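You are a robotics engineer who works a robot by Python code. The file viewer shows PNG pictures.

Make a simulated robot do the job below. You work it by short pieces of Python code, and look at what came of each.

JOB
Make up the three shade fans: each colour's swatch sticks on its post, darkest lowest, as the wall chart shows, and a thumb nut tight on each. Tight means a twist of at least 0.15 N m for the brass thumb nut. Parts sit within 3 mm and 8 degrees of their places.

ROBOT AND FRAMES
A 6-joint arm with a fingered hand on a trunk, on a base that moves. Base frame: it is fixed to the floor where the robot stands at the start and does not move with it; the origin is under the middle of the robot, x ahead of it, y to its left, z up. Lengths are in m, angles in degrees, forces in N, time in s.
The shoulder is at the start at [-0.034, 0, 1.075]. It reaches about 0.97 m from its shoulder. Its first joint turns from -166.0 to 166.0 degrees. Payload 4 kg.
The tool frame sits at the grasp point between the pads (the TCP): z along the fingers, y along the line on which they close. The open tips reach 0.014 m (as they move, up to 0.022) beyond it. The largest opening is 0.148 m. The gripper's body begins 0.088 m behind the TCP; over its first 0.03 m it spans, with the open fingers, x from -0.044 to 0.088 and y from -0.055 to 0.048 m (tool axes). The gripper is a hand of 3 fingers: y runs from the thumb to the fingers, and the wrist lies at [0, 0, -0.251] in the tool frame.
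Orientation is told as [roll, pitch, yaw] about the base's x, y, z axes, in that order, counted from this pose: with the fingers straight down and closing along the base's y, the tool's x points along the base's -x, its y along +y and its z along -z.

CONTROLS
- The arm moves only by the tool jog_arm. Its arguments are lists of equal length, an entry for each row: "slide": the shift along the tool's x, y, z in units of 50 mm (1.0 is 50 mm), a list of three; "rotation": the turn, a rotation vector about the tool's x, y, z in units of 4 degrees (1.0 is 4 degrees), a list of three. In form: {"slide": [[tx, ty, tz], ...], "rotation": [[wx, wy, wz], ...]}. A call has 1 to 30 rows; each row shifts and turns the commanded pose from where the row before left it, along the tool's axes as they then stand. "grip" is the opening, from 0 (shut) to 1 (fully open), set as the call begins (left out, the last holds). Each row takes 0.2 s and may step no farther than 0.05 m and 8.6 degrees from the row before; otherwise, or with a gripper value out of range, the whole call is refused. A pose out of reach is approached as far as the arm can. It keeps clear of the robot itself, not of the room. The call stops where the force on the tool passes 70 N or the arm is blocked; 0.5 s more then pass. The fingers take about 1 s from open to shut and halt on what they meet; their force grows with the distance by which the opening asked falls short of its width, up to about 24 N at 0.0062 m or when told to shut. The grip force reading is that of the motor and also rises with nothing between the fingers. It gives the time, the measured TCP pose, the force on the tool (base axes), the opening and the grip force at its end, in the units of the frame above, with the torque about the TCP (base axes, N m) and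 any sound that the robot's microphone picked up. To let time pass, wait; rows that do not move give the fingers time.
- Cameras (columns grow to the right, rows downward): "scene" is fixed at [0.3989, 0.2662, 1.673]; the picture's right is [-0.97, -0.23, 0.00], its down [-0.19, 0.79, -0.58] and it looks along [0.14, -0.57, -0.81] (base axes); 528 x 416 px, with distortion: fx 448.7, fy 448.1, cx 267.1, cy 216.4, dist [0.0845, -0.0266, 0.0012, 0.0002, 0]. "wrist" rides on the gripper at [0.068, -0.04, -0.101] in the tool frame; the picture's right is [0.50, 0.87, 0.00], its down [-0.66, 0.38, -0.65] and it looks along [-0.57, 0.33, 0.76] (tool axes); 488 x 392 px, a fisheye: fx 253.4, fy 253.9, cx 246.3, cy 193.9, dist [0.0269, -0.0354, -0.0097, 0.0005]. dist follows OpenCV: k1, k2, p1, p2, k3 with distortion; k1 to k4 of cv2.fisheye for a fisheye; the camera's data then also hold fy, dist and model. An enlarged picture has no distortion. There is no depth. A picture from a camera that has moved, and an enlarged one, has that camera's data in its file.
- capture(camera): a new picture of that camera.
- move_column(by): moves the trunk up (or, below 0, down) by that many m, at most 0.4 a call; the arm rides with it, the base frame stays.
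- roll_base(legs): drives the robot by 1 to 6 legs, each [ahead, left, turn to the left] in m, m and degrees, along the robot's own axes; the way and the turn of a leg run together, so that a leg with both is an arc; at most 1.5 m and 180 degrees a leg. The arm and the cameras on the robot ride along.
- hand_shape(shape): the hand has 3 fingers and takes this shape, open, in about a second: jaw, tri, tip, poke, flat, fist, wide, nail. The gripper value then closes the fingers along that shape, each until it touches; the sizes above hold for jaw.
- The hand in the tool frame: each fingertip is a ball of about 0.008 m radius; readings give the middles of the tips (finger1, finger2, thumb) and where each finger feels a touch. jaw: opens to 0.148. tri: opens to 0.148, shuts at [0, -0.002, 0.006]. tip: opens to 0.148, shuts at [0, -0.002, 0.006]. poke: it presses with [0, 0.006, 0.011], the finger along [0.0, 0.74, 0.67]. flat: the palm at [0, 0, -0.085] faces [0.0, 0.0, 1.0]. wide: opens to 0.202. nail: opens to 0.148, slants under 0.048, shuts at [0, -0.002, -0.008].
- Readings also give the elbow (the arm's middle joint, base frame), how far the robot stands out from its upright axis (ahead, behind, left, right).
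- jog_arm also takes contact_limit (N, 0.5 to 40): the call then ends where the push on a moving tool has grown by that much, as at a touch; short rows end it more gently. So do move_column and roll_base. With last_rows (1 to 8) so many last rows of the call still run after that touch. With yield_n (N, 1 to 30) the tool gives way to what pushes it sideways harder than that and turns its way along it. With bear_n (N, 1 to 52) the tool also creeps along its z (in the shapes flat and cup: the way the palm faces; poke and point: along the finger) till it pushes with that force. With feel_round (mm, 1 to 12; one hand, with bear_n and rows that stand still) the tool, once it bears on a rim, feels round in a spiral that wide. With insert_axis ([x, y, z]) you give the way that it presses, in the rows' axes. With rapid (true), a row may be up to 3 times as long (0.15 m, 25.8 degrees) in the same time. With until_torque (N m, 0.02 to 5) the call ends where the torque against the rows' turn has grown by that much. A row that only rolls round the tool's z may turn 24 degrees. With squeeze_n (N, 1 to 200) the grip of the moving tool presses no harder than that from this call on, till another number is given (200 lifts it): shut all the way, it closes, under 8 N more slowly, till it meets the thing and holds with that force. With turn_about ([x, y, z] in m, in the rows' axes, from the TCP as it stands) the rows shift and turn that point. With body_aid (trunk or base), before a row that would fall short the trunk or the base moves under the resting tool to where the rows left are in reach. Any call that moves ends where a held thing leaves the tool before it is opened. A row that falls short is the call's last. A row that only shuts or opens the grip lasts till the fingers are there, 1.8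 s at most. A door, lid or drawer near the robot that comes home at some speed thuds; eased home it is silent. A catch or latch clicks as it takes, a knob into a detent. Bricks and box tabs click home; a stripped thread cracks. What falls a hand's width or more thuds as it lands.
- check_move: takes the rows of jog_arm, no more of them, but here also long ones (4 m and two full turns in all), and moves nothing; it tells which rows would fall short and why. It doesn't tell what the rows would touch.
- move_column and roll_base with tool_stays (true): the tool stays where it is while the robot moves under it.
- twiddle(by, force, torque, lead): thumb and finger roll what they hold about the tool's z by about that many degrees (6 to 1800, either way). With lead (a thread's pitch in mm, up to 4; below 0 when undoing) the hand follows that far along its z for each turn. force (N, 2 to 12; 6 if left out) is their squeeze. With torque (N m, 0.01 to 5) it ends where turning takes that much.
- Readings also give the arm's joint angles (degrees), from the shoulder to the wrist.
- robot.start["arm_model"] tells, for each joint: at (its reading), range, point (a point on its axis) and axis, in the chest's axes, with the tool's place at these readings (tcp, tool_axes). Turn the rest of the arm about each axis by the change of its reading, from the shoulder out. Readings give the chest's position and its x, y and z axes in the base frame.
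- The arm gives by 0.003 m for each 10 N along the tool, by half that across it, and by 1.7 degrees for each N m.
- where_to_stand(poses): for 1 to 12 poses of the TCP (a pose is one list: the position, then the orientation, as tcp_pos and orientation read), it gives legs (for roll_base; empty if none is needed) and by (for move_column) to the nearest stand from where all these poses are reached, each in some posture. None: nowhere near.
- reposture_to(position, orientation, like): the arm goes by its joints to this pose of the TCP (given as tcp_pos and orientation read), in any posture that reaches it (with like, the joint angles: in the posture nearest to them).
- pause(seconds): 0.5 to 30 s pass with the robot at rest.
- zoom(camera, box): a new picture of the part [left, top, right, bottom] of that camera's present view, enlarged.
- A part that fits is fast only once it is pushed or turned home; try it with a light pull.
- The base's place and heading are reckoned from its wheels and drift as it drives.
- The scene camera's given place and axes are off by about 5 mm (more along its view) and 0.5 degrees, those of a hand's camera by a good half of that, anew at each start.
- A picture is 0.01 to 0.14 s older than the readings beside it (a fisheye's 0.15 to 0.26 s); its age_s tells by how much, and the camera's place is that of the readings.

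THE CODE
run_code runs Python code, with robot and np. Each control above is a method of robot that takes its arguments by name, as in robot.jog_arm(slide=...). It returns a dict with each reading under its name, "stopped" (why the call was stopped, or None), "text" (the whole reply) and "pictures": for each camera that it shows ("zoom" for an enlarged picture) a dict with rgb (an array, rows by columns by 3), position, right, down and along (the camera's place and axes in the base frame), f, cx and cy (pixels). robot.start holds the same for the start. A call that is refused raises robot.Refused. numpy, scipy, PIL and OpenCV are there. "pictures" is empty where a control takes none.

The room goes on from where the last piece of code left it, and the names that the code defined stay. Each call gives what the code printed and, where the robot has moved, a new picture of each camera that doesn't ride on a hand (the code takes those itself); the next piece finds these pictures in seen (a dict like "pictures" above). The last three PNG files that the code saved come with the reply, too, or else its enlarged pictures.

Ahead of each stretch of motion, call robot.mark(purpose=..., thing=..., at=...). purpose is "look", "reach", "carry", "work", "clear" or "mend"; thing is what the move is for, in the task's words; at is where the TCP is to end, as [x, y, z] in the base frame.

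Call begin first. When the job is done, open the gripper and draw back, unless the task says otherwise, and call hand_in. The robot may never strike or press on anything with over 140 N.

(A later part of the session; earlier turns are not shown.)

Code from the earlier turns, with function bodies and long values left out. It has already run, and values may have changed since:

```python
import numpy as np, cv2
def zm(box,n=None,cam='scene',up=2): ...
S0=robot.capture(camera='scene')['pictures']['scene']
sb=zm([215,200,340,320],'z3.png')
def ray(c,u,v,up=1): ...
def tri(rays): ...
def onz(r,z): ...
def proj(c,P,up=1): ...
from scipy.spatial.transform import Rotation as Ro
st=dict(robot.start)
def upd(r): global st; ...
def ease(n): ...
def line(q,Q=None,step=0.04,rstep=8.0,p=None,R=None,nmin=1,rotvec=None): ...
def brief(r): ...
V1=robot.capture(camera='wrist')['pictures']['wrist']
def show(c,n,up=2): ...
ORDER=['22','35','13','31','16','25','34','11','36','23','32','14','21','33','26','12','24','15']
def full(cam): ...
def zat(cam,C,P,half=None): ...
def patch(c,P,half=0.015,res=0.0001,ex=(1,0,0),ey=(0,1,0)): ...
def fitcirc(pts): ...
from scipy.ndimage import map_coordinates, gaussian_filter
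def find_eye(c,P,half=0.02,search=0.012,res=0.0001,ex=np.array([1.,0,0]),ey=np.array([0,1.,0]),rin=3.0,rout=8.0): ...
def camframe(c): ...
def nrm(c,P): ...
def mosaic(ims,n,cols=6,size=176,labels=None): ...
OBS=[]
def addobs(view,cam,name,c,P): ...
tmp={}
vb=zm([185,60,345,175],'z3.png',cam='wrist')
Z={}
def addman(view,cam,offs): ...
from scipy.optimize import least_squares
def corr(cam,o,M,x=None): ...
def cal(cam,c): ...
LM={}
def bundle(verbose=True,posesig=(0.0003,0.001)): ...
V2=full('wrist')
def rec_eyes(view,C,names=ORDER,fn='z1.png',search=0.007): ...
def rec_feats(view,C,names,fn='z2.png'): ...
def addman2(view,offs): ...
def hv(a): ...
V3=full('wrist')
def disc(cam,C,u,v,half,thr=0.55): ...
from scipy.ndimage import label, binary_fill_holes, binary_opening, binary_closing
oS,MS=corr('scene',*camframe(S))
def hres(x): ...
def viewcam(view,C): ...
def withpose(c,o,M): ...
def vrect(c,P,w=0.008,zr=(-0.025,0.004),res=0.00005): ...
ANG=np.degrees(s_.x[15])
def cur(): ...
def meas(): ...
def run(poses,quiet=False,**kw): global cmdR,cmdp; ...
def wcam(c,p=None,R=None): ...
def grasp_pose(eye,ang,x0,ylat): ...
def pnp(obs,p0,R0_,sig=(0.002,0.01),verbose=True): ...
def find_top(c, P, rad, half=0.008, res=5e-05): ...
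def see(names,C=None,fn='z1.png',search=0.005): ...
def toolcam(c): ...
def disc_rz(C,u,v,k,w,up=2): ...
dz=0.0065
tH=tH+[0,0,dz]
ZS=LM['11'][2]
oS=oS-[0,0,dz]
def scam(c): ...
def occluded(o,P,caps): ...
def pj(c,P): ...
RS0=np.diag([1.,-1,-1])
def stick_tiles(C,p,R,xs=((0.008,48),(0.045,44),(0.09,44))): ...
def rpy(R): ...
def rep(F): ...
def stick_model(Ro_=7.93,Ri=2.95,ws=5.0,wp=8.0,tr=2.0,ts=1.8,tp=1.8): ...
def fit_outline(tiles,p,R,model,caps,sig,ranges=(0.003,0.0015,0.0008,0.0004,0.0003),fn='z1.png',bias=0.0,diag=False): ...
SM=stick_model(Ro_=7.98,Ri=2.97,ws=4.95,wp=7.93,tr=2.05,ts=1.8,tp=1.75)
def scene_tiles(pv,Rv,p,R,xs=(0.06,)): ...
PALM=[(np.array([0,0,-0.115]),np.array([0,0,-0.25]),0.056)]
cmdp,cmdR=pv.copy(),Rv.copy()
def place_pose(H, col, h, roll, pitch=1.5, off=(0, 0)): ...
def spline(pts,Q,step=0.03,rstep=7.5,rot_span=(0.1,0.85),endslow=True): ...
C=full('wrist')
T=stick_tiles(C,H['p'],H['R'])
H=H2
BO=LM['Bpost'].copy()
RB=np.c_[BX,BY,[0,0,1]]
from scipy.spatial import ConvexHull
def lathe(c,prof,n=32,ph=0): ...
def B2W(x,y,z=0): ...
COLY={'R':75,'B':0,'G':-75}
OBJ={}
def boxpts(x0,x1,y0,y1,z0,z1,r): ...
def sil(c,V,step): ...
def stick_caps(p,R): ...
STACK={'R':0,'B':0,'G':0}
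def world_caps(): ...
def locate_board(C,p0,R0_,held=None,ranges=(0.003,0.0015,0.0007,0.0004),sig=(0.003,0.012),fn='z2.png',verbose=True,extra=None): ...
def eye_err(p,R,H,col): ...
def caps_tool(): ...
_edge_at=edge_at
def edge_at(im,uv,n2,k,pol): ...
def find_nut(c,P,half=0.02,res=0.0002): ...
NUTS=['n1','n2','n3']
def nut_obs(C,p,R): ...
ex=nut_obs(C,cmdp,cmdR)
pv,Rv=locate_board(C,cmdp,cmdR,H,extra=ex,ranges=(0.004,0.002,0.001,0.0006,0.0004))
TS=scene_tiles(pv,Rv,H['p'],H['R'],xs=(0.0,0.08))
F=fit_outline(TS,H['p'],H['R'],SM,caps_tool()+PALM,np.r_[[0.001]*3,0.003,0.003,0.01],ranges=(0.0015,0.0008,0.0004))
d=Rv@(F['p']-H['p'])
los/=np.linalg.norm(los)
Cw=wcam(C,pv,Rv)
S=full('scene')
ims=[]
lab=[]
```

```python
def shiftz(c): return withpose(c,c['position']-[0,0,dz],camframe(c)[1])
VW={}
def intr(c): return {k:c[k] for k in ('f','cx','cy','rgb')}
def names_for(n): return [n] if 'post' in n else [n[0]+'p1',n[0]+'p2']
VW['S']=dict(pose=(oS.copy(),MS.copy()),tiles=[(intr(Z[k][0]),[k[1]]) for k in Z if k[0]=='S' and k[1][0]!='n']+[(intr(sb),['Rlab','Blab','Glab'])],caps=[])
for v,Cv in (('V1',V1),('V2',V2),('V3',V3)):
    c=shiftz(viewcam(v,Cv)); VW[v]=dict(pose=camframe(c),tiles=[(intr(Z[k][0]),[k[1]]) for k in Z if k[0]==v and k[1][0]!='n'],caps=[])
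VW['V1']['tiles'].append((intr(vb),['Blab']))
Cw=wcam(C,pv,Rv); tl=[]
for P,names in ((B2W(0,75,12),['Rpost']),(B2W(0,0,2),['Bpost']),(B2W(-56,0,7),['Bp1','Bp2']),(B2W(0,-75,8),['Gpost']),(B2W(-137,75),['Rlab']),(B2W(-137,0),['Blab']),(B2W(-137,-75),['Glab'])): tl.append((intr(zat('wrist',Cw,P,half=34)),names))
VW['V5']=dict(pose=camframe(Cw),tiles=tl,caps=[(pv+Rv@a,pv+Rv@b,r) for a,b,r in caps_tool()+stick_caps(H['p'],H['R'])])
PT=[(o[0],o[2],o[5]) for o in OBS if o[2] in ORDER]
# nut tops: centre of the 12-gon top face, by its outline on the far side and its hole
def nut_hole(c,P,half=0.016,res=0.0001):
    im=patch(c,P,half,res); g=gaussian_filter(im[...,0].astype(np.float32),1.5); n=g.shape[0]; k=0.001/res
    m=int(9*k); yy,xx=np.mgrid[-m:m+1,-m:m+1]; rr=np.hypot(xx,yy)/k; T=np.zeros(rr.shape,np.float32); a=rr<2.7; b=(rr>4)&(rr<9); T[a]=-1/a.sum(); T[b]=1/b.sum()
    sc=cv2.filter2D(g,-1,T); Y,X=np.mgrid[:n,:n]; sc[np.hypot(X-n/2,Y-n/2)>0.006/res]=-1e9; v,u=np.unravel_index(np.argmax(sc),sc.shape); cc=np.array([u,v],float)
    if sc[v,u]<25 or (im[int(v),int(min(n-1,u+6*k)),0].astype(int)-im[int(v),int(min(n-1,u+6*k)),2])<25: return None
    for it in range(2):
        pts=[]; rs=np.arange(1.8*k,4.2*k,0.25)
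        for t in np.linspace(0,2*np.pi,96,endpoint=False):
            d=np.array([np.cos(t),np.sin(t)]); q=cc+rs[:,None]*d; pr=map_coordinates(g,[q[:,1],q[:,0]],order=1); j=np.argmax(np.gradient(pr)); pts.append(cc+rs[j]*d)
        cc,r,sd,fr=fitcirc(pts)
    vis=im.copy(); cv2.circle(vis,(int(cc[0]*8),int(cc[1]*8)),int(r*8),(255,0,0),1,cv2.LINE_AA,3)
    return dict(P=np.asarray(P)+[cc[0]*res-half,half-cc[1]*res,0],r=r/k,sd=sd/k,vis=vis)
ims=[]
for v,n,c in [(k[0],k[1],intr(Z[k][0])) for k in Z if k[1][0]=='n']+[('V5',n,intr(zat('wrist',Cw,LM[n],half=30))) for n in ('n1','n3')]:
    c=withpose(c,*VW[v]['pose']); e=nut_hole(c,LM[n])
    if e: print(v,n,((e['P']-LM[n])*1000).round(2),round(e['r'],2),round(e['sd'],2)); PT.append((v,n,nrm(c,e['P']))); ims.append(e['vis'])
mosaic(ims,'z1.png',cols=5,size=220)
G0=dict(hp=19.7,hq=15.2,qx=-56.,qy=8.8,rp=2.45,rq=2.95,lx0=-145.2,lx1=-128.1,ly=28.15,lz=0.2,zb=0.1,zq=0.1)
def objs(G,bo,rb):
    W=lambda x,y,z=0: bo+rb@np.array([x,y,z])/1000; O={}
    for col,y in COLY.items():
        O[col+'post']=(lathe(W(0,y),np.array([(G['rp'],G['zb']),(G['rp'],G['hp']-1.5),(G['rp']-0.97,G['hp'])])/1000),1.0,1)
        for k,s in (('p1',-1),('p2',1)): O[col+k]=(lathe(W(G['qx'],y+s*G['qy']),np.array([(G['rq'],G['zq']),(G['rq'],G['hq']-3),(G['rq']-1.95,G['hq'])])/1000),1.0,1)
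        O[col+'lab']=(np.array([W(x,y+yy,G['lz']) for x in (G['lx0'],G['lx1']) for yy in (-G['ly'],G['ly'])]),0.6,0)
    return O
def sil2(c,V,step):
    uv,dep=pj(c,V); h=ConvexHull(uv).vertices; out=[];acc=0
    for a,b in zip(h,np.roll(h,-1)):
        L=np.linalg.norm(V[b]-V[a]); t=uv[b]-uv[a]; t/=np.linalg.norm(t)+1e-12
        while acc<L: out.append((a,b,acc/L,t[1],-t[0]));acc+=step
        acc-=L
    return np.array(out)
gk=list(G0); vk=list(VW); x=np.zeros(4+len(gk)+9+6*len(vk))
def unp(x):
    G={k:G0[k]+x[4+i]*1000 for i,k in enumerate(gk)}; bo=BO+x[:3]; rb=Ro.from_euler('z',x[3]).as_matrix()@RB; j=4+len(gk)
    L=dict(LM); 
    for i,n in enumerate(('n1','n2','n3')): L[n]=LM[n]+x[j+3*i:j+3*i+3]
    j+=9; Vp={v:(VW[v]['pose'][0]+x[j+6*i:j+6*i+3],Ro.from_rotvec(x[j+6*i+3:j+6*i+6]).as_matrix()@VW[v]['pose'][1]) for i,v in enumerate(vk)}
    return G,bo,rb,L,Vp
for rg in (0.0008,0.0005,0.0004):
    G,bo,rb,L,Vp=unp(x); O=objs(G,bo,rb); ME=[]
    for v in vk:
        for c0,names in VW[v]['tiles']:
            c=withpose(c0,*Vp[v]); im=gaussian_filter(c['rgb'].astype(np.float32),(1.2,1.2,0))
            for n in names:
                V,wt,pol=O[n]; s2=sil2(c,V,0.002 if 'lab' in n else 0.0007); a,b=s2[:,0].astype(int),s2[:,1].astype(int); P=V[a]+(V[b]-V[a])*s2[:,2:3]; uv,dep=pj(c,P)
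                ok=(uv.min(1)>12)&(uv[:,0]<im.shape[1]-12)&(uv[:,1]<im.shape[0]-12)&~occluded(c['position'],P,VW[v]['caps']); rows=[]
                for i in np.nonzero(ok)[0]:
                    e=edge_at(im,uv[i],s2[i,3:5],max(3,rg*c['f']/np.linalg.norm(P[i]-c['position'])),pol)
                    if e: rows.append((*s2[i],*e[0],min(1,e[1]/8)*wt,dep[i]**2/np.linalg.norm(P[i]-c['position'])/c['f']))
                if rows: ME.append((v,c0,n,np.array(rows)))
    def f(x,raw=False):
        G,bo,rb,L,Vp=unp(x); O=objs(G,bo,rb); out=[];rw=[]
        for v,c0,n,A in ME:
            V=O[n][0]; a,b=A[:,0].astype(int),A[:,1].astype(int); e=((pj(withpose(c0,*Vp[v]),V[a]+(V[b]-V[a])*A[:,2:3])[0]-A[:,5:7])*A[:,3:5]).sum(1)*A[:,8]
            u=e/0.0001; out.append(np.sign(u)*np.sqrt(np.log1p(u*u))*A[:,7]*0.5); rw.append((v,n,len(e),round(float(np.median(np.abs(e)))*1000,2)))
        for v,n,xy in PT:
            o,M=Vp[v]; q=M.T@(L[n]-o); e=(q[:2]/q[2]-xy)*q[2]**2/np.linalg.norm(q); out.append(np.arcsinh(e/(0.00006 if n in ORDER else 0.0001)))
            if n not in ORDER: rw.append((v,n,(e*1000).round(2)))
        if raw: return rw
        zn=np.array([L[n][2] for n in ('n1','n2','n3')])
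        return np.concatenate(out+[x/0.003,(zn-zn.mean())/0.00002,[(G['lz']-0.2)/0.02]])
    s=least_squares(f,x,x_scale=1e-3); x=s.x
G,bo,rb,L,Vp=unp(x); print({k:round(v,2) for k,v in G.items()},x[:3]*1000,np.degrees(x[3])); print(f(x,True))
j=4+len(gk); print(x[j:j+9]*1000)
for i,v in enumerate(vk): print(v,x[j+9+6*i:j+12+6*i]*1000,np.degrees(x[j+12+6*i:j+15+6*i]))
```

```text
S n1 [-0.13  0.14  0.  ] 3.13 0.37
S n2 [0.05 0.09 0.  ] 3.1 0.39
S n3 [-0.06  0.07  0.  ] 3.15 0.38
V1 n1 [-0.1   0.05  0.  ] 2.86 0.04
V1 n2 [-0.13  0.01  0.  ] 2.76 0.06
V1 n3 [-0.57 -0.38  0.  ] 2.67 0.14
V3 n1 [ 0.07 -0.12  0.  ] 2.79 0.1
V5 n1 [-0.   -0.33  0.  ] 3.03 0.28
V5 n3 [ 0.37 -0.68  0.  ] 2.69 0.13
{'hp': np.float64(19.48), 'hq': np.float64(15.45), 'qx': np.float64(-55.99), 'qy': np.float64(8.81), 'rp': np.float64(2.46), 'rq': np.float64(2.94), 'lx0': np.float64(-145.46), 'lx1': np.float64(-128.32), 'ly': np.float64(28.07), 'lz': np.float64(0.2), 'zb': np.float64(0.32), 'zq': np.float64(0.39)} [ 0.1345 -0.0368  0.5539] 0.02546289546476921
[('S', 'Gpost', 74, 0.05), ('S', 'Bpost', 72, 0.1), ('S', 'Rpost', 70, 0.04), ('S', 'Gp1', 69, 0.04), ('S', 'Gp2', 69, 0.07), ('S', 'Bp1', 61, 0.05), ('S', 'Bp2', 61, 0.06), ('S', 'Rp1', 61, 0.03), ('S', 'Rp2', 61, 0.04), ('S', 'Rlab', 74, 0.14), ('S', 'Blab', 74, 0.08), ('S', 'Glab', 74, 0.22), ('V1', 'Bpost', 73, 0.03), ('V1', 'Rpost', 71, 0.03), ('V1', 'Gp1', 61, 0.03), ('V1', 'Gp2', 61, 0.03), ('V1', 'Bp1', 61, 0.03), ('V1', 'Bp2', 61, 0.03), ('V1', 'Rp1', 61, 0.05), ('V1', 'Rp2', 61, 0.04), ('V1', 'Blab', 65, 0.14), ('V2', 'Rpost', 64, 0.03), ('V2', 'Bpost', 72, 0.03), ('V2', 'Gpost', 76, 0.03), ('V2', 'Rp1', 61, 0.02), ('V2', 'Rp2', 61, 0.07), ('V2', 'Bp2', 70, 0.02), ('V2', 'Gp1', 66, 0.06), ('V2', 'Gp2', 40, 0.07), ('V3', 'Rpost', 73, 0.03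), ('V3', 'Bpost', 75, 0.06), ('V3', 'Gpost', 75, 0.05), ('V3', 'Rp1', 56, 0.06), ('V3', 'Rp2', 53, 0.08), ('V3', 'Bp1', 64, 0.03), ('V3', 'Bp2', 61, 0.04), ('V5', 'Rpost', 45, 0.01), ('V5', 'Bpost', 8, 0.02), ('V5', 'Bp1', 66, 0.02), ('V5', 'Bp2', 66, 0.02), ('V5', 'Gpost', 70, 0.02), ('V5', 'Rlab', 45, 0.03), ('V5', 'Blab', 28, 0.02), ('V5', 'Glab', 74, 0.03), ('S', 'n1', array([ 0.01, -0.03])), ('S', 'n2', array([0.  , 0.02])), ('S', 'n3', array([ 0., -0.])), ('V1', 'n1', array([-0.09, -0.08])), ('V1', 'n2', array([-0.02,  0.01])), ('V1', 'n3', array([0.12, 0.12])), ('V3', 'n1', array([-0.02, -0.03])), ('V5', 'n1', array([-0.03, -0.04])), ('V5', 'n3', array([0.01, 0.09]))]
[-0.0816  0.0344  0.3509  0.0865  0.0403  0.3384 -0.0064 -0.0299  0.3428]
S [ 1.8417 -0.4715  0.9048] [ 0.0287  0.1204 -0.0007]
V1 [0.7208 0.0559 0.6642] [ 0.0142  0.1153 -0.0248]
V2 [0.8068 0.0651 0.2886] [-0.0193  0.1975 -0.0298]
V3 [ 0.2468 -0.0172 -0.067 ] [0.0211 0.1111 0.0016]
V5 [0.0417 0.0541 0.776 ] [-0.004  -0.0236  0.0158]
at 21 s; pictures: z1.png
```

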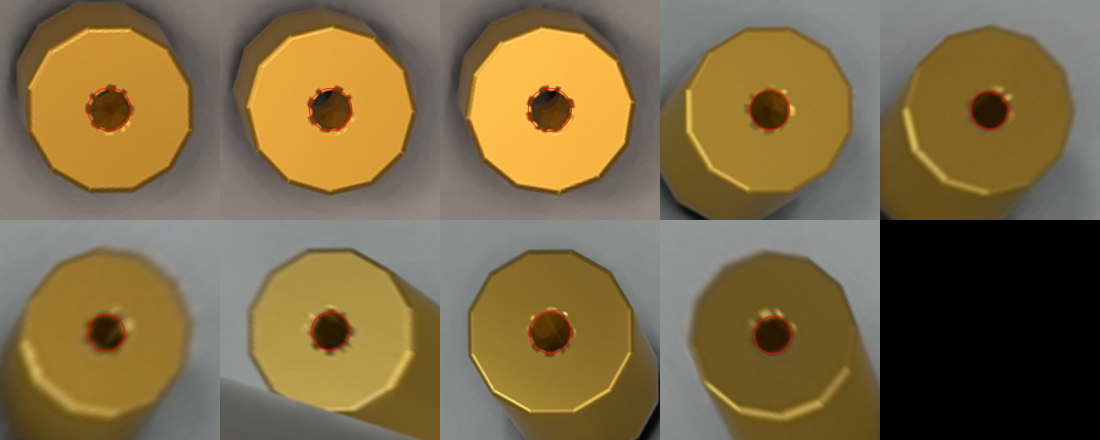

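```python
BO,RB=bo.copy(),rb.copy(); BX,BY=RB[:,0],RB[:,1]; BANG=np.degrees(np.arctan2(BX[1],BX[0])); ZB=BO[2]; GG=dict(G)
OBJ=objs(G,BO,RB); OBJ['board']=(boxpts(-149.6,21.6,-114.6,114.6,-8,0,1.5),0.05,-1)
for col,y in COLY.items(): LM[col+'post']=B2W(0,y,G['hp'])
for n in ('n1','n2','n3'): LM[n]=L[n].copy()
ZP=LM['Rpost'][2]; oS,MS=Vp['S']
def nut_obs(C,p,R):
    Cw=wcam(C,p,R); out=[]
    for n in NUTS:
        if (LM[n]-Cw['position'])@Cw['along']<0.4*np.linalg.norm(LM[n]-Cw['position']): continue
        c=zat('wrist',Cw,LM[n],half=30)
        if c is None: continue
        c=wcam(c,p,R); e=nut_hole(c,LM[n])
        if e and 2.5<e['r']<3.3 and e['sd']<0.45: out.append((LM[n].copy(),nrm(c,e['P']),0.00005))
    return out
def scene_check(pv,Rv,H,fn=None):
    TS=scene_tiles(pv,Rv,H['p'],H['R'],xs=(0.0,0.08))
    F=fit_outline(TS,H['p'],H['R'],SM,caps_tool()+PALM,np.r_[[0.0005]*3,0.003,0.003,0.003],ranges=(0.0015,0.0008,0.0004),fn=fn)
    d=Rv@(F['p']-H['p']); los=(pv+Rv@H['p']-oS); los/=np.linalg.norm(los); m=RB.T@(d-los*d[2]/los[2])*1000; print('scene miss (same height)',m[:2].round(2),'n',F['n'],'inl %.2f'%F['inl']); return TS,m
ex=nut_obs(C,cmdp,cmdR); print(len(ex))
pv,Rv=locate_board(C,cmdp,cmdR,H,extra=ex,ranges=(0.004,0.002,0.001,0.0006,0.0004))
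eye_err(pv,Rv,H,'R'); TS,m=scene_check(pv,Rv,H)
F=fit_outline(T+TS,H['p'],H['R'],SM,caps_tool(),np.r_[[0.003]*3,0.3,0.1,0.1],ranges=(0.001,0.0006,0.0004,0.0003),diag=True); rep(F); rep(H); eye_err(pv,Rv,F,'R')
```

```text
2
board dp [ 0.7  -0.24  1.05] drot [-0.2   0.19  0.07] sd [0.02 0.01 0.02] [0.01 0.01 0.01] Blab:27/-0.02/0.02 Bp1:58/+0.02/0.02 Bp2:58/-0.01/0.03 Bpost:9/+0.01/0.01 Glab:74/-0.02/0.02 Gpost:58/+0.01/0.03 Rlab:47/-0.03/0.03 Rpost:41/+0.00/0.01 board:176/-0.21/0.22
eye vs post (mm): along 0.64 across -0.09 underside over top 18.51 | at pins across -0.16 h 39.55 | rpy [-8.1  1.4  0.1]
scene miss (same height) [-1.01  0.  ] n 132 inl 0.83
 0t:+0.01(55) 0w:-0.06(11) 0b:+0.03(18,w0.48) 1t:-0.02(27) 1w:-0.07(13) 1b:+0.02(13,w0.62) 2t:+0.06(92) 3t:-0.25(6) 3w:-0.11(24) 3b:-0.06(24,w0.63) 4t:-0.07(95) 5t:+0.00(48) 6t:-0.21(40)
eye(tool mm) [32.8895 -4.4304 -2.719 ] rpy [-17.15  -0.24   0.22] n 466 inl 0.62 mad 0.066 b 0.014 sd [0.02 0.02 0.05] [0.25 0.03 0.01]
eye(tool mm) [33.2015 -4.7595 -3.751 ] rpy [-13.97  -0.83   0.39] n 277 inl 0.81 mad 0.051 b -0.004 sd [0.03 0.04 0.1 ] [0.22 0.06 0.01]
eye vs post (mm): along 0.28 across -0.37 underside over top 17.47 | at pins across -0.32 h 39.10 | rpy [-11.2   2.   -0. ]
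at 21 s; pictures: z2.png, z1.png
```

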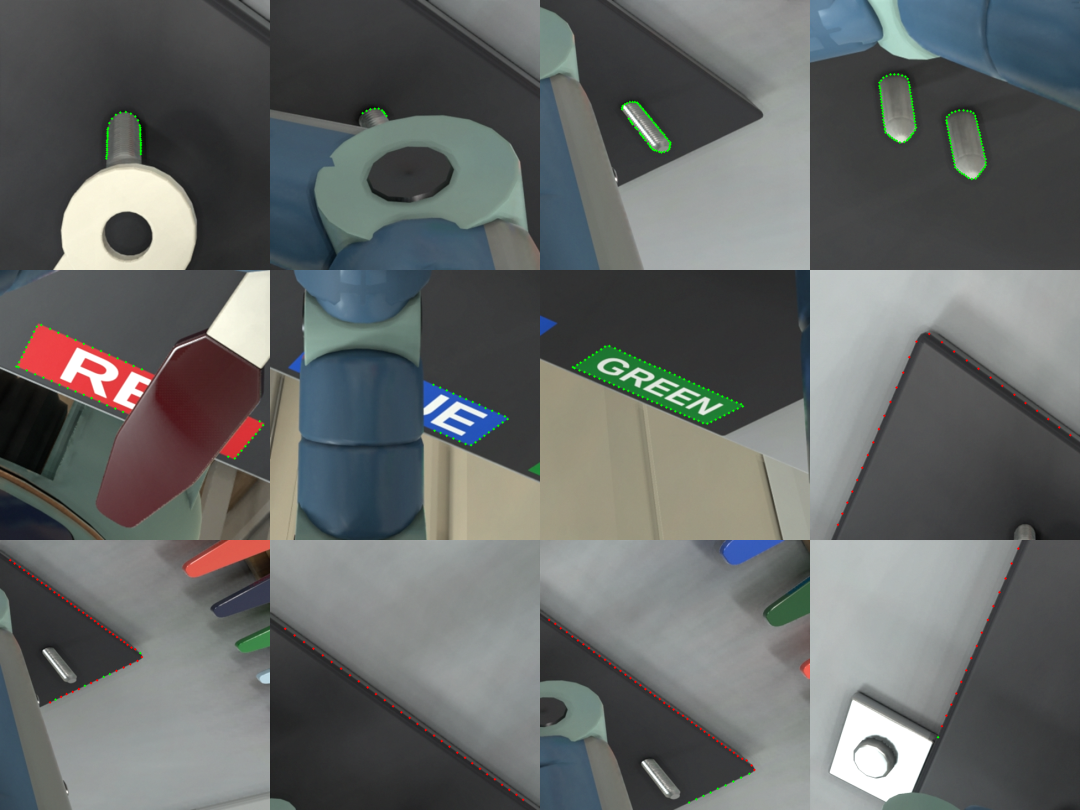

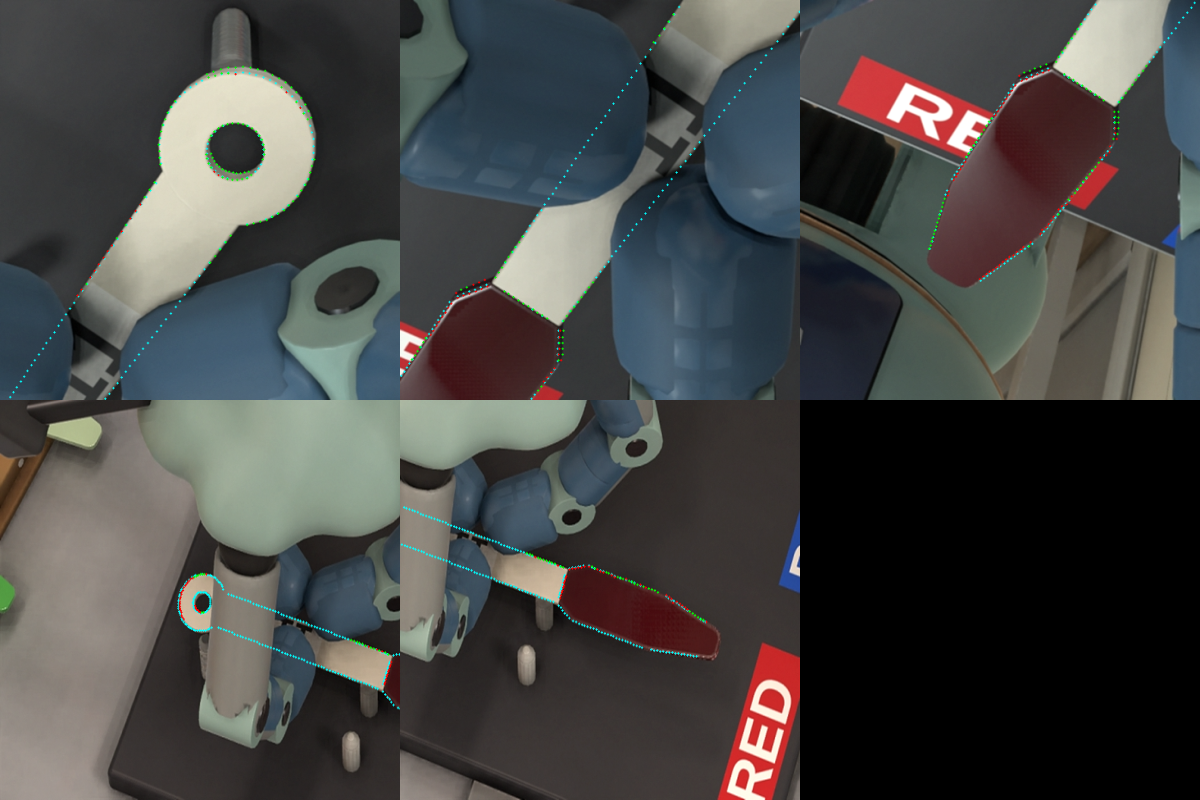

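```python
Pw=pv+Rv@H['p']; Rw=Rv@H['R']; Cw=wcam(C,pv,Rv); S=full('scene'); ims=[];lab=[]; keep={}
for nm,P in (('eye',Pw),('sh',Pw-0.066*Rw[:,0]),('tip',Pw-0.116*Rw[:,0])):
    for cn,c in (('w',wcam(zat('wrist',Cw,P,half=34),pv,Rv)),('s',scam(zat('scene',scam(S),P,half=20)))):
        im=np.clip(patch(c,P,0.01,0.00005,Rw[:,0],Rw[:,1])*1.3,0,255).astype(np.uint8); keep[nm,cn]=c
        if nm=='eye': cv2.circle(im,(200,200),160,(255,0,0),1); cv2.circle(im,(200,200),60,(255,0,0),1)
        else: im[100,::5]=(255,255,0); im[300,::5]=(255,255,0); im[::5,200]=(255,255,0)
        ims.append(im); lab.append(nm+cn)
mosaic([ims[i] for i in (0,2,4,1,3,5)],'z1.png',cols=3,size=400,labels=[lab[i] for i in (0,2,4,1,3,5)])
print(RB.T@(Cw['position']-Pw),RB.T@(oS-Pw))
```

```text
[0.0361 0.0258 0.0948] [-0.223   0.4211  0.8224]
at 21 s; pictures: z1.png
```

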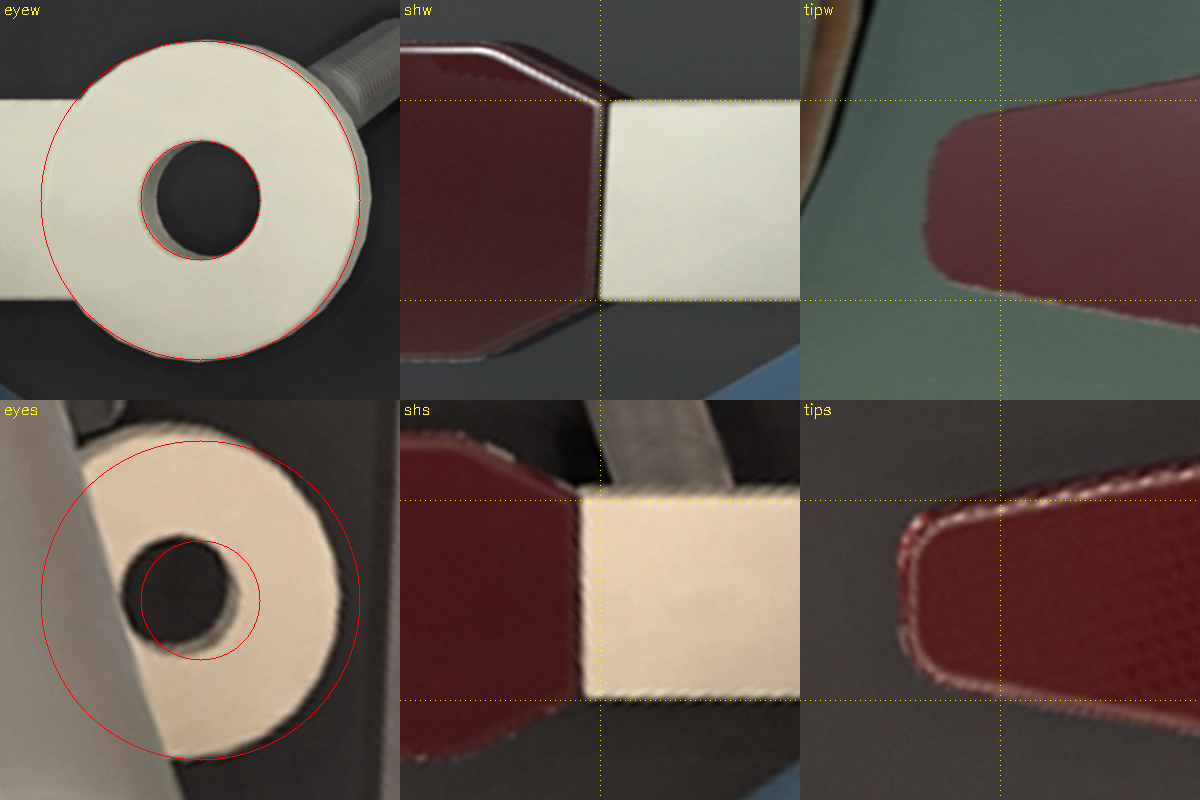

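```python
r=upd(robot.pause(seconds=0.5)); brief(r)
C=full('wrist'); print(C['age_s'])
T=stick_tiles(C,H['p'],H['R']); H=fit_outline(T,H['p'],RS0@Ro.from_euler('xyz',[-17,-0.7,0.4],degrees=True).as_matrix(),SM,caps_tool(),np.r_[[0.003]*3,0.3,0.1,0.1],ranges=(0.0008,0.0004,0.0003),diag=True); rep(H)
ex=nut_obs(C,cmdp,cmdR)
pv,Rv=locate_board(C,cmdp,cmdR,H,extra=ex,ranges=(0.004,0.002,0.001,0.0006,0.0004),fn=None)
eye_err(pv,Rv,H,'R'); TS,m=scene_check(pv,Rv,H)
```

```text
t 21.1 stop None pos [0.5323, -0.1778, 0.8475] ori [-5.7, -2.2, 172.9] F [-0.1, 0.4, -0.7] T [-0.03, 0.03, 0.02] gap 0.0088 gf 3.9
0.191
 0t:-0.01(26) 0w:-0.05(13) 0b:+0.01(20,w0.52) 1t:-0.03(18) 1w:-0.00(13) 1b:+0.01(13,w0.67) 2t:+0.02(23) 3w:-0.05(24) 3b:-0.04(24,w0.65) 4t:-0.02(69) 5t:-0.03(32) 6t:+0.05(20)
eye(tool mm) [33.2351 -4.7701 -3.8627] rpy [-14.06  -0.9    0.39] n 295 inl 0.80 mad 0.046 b -0.004 sd [0.03 0.04 0.1 ] [0.22 0.06 0.01]
board dp [ 0.17 -0.31  0.61] drot [-0.17  0.27  0.05] sd [0.02 0.01 0.02] [0.01 0.01 0.01] Blab:27/-0.01/0.03 Bp1:58/+0.02/0.02 Bp2:58/-0.01/0.02 Bpost:10/+0.00/0.01 Glab:74/-0.02/0.02 Gpost:63/+0.01/0.03 Rlab:46/-0.05/0.05 Rpost:43/+0.01/0.01 board:178/-0.20/0.21
eye vs post (mm): along 0.18 across -0.24 underside over top 18.13 | at pins across -0.27 h 39.19 | rpy [-8.1  1.4  0. ]
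scene miss (same height) [-0.01 -0.04] n 132 inl 0.83
at 21 s; pictures: scene, z1.png
```

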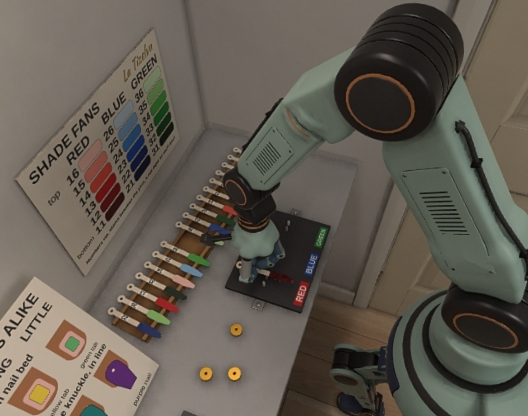

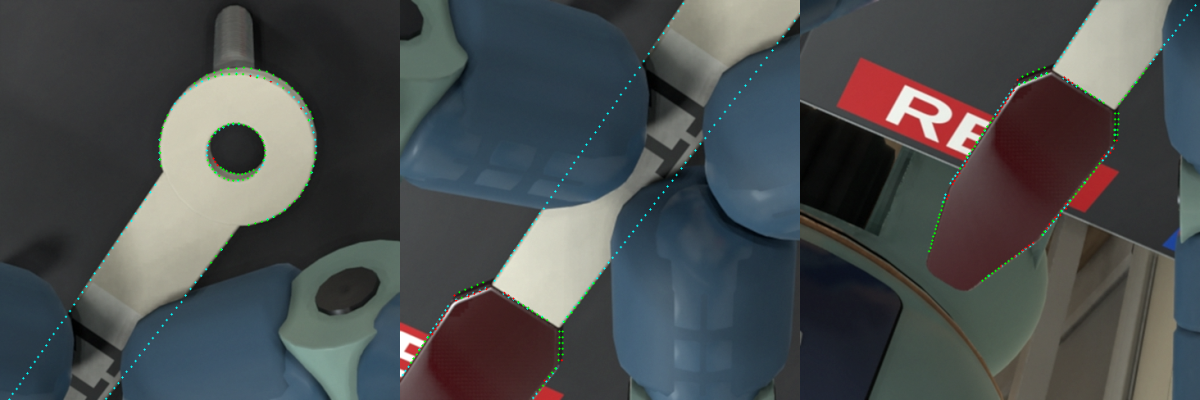

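```python
cmdp,cmdR=pv.copy(),Rv.copy()
d,at=eye_err(pv,Rv,H,'R'); h0=d[2]-1
base=cmdp-RB@np.array([d[0],d[1],0])/1000
hs_=[h0-3,h0-8,h0-12.5,3,1.2,-0.3,-1.8,-3.5,-5.2,-6.3,-6.3]
P=[(base+[0,0,(h-h0)/1000],cmdR.copy()) for h in hs_]
robot.mark(purpose='carry',thing='swatch stick 11',at=P[-1][0].tolist())
r=run(P,contact_limit=2.0); print(r['fingertips'],r.get('touch'))
C=full('wrist'); T=stick_tiles(C,H['p'],H['R']); H2=fit_outline(T,H['p'],H['R'],SM,caps_tool(),np.r_[[0.003]*3,0.3,0.1,0.1],ranges=(0.0015,0.0008,0.0004,0.0003)); rep(H2)
pv,Rv=locate_board(C,cmdp,cmdR,H2,extra=nut_obs(C,cmdp,cmdR),ranges=(0.004,0.002,0.001,0.0006,0.0004),fn=None); eye_err(pv,Rv,H2,'R')
S=full('scene'); u,v=proj(scam(S),cmdp); hs=zm([u-30,v-28,u+30,v+20],'z3.png')
```

```text
eye vs post (mm): along 0.18 across -0.24 underside over top 18.13 | at pins across -0.27 h 39.19 | rpy [-8.1  1.4  0. ]
t 23.4 stop None pos [0.5317, -0.1767, 0.8207] ori [-5.7, -2.2, 172.9] F [-1.1, 0.0, 0.5] T [0.01, 0.03, 0.02] gap 0.0088 gf 3.8
[[0.0084, 0.0056, -0.0085], [-0.0072, 0.0059, -0.0091], [-0.0007, -0.0146, -0.0082]] [[0.0072, 0.0002, -0.006], [-0.0063, -0.0003, -0.0041], [0.0, -0.01, -0.001]]
eye(tool mm) [33.2757 -5.1926 -4.4048] rpy [-18.47  -1.68   0.96] n 325 inl 0.70 mad 0.056 b -0.012 sd [0.03 0.04 0.11] [0.27 0.07 0.01]
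board dp [-0.29 -0.62 -0.07] drot [0.01 0.07 0.04] sd [0.03 0.02 0.03] [0.01 0.01 0.01] Blab:32/-0.02/0.02 Bp1:57/+0.03/0.03 Bp2:57/-0.01/0.01 Glab:73/-0.02/0.02 Gpost:60/+0.01/0.02 Rlab:49/-0.01/0.04 board:165/-0.26/0.26
eye vs post (mm): along -0.12 across -0.34 underside over top -5.82 | at pins across -0.89 h 14.49 | rpy [-12.5   0.6   0.6]
at 23 s; pictures: scene, z1.png, z3.png
```

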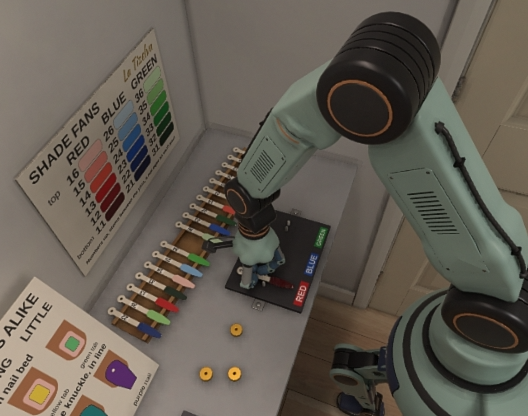

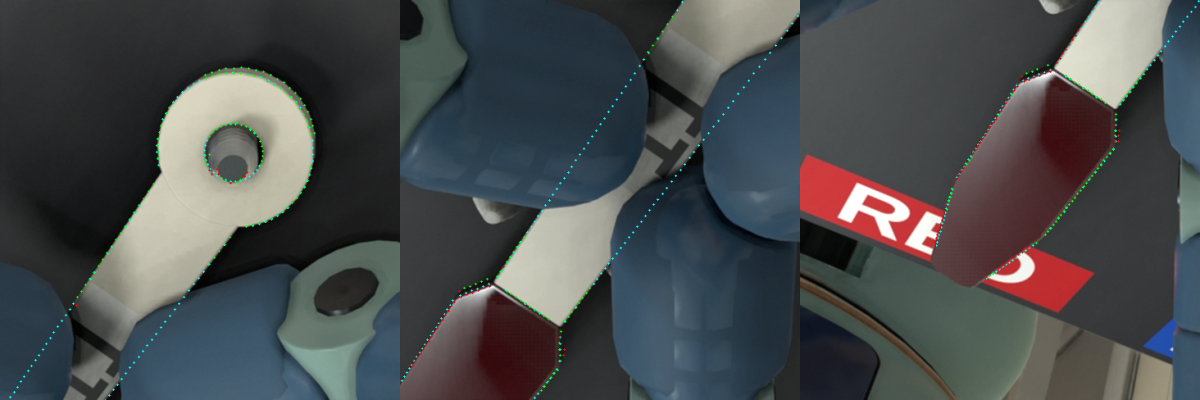

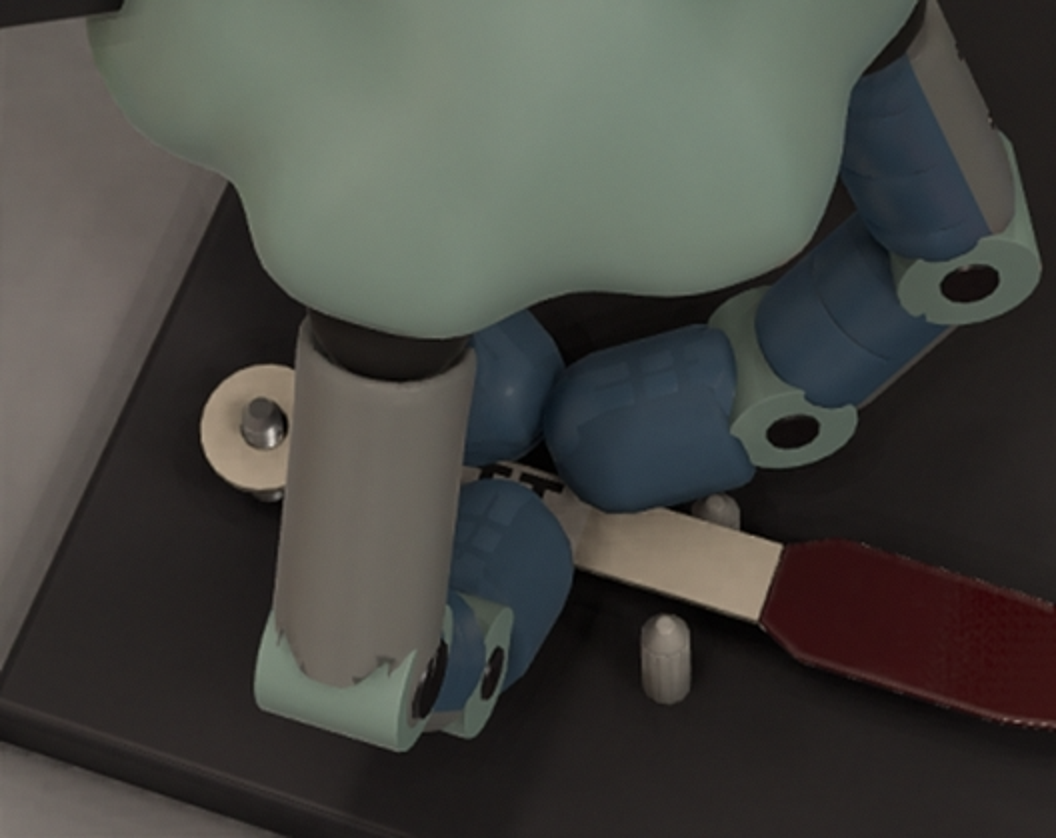

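```python
cmdp,cmdR=pv.copy(),Rv.copy()
robot.mark(purpose='clear',thing='swatch stick 11',at=cmdp.tolist())
r=run([(cmdp.copy(),cmdR.copy())]*2,grip=0.028/0.148); print(r['text'])
C=full('wrist'); hz=zm([160,80,360,270],'z2.png',cam='wrist')
S=full('scene'); u,v=proj(scam(S),cmdp); hs=zm([u-30,v-28,u+30,v+20],'z3.png')
```

```text
t 24.6 stop None pos [0.5317, -0.1767, 0.8208] ori [-5.7, -2.2, 172.9] F [-0.1, 0.2, 0.0] T [0.02, -0.01, -0.01] gap 0.0273 gf 0.1
time: 24.6
tcp_pos: [0.5317, -0.1767, 0.8208]
orientation: [-5.7, -2.2, 172.9]
force: [-0.1, 0.2, 0.0]
mean force: [0.26, -0.13, -0.42]
ft_torque: [0.02, -0.01, -0.01]
finger_gap: 0.0273
gripper_force: 0.1
shape: nail
fingertips: [[0.0187, 0.011, -0.0077], [-0.0194, 0.01, -0.0079], [-0.0005, -0.0224, -0.0082]]
joint angles: [17.1, 22.8, 0.0, 124.5, 17.5, 27.8, 64.5]
elbow: [0.3731, -0.1415, 1.3709]
joints allow a turn about the tool's z of: [110.0, -230.0]
trunk travel left (down, up): [-0.228, 0.089]
robot x, y, heading: [0.186, -0.0873, 0.1]
stands out: [0.447, 0.302, 0.353, 0.26]
chest position: [0.1222, -0.0879, 1.0801]
chest axes: [[0.9859, 0.004, -0.1673], [-0.0041, 1.0, 0.0], [0.1673, 0.0007, 0.9859]]
at 25 s; pictures: scene, z2.png, z3.png
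```

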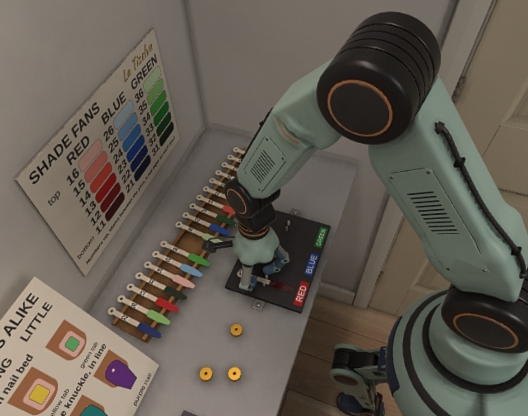

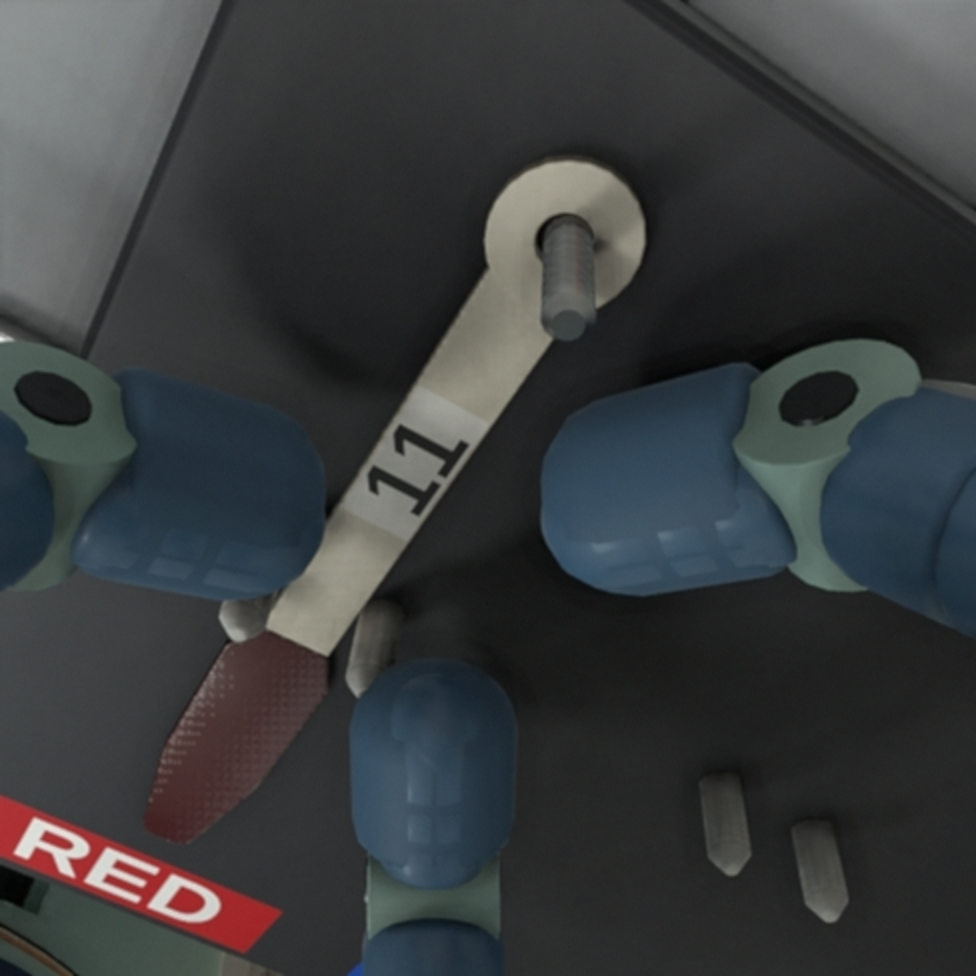

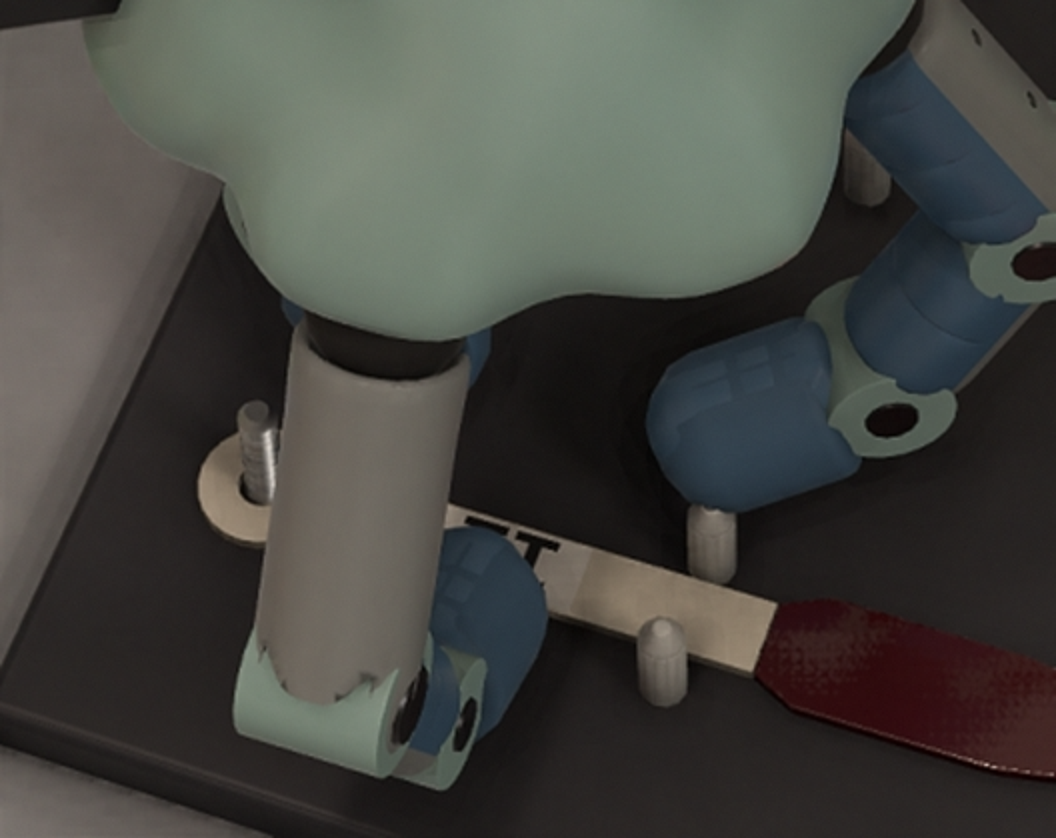

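```python
STACK['R']=1; ONRACK=[n for n in ORDER if n!='11']
Sc=scam(S0); ZT=ZB-0.008; print('table',ZT,'stick top',ZS)
V1c=withpose(V1,*Vp['V1']); V2c=withpose(V2,*Vp['V2']); V3c=withpose(V3,*Vp['V3'])
a=onz(ray(Sc,318,733,2),ZT+0.002); b=onz(ray(Sc,245,830,2),ZT+0.002); print('chart2 bottom',a,b,tri([ray(Sc,318,733,2),ray(V1c,908,257,2)]))
e=(b-a)/np.linalg.norm(b-a); print('edge dir',e,np.degrees(np.arctan2(e[1],e[0]))-90)
o,d=ray(Sc,70,555,2); t=((a-o)@e)/(d@e); CH_top=o+t*d; CH_bot=a; CH_n=e; print('chart2 top',CH_top)
print('chart1 br',tri([ray(Sc,358,280,2),ray(V1c,452,588,2)]),tri([ray(Sc,358,280,2),ray(V2c,928,503,2)]))
print('corner',tri([ray(Sc,411,252,2),ray(V1c,360,553,2)]))
for n,(u,v) in {'corner':(412,258),'w1':(300,432),'w2':(200,590),'s1':(560,295),'s2':(712,332)}.items(): print(n,onz(ray(Sc,u,v,2),ZT))
print(LM['22'],LM['15'],ANG)
c=zm([170,105,270,175],'z1.png'); c=zm([60,255,170,345],'z2.png')
S=full('scene'); u,v=proj(scam(S),cmdp+cmdR@tH); hs2=zm([u-30,v-40,u+45,v+20],'z3.png')
```

```text
table 0.8009400921209715 stick top 0.8152436049145769
chart2 bottom [0.6723 0.0439 0.8029] [0.7045 0.137  0.8029] (array([0.6731, 0.0435, 0.8041]), [1.19, 1.19])
edge dir [ 0.3264  0.9452 -0.    ] -19.052235364466284
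chart2 top [ 0.9497 -0.0519  0.8758]
chart1 br (array([ 0.8123, -0.4965,  0.8574]), [1.56, 1.56]) (array([ 0.8083, -0.4891,  0.8636]), [0.87, 0.87])
corner (array([ 0.7928, -0.6323,  0.7863]), [1.28, 1.28])
corner [ 0.7815 -0.6044  0.8009]
w1 [ 0.8231 -0.2883  0.8009]
w2 [ 0.8484 -0.0717  0.8009]
s1 [ 0.5656 -0.5783  0.8009]
s2 [ 0.3594 -0.554   0.8009]
[ 0.802  -0.038   0.8152] [ 0.6745 -0.5318  0.8152] -14.484395032256328
at 25 s; pictures: z1.png, z2.png, z3.png
```

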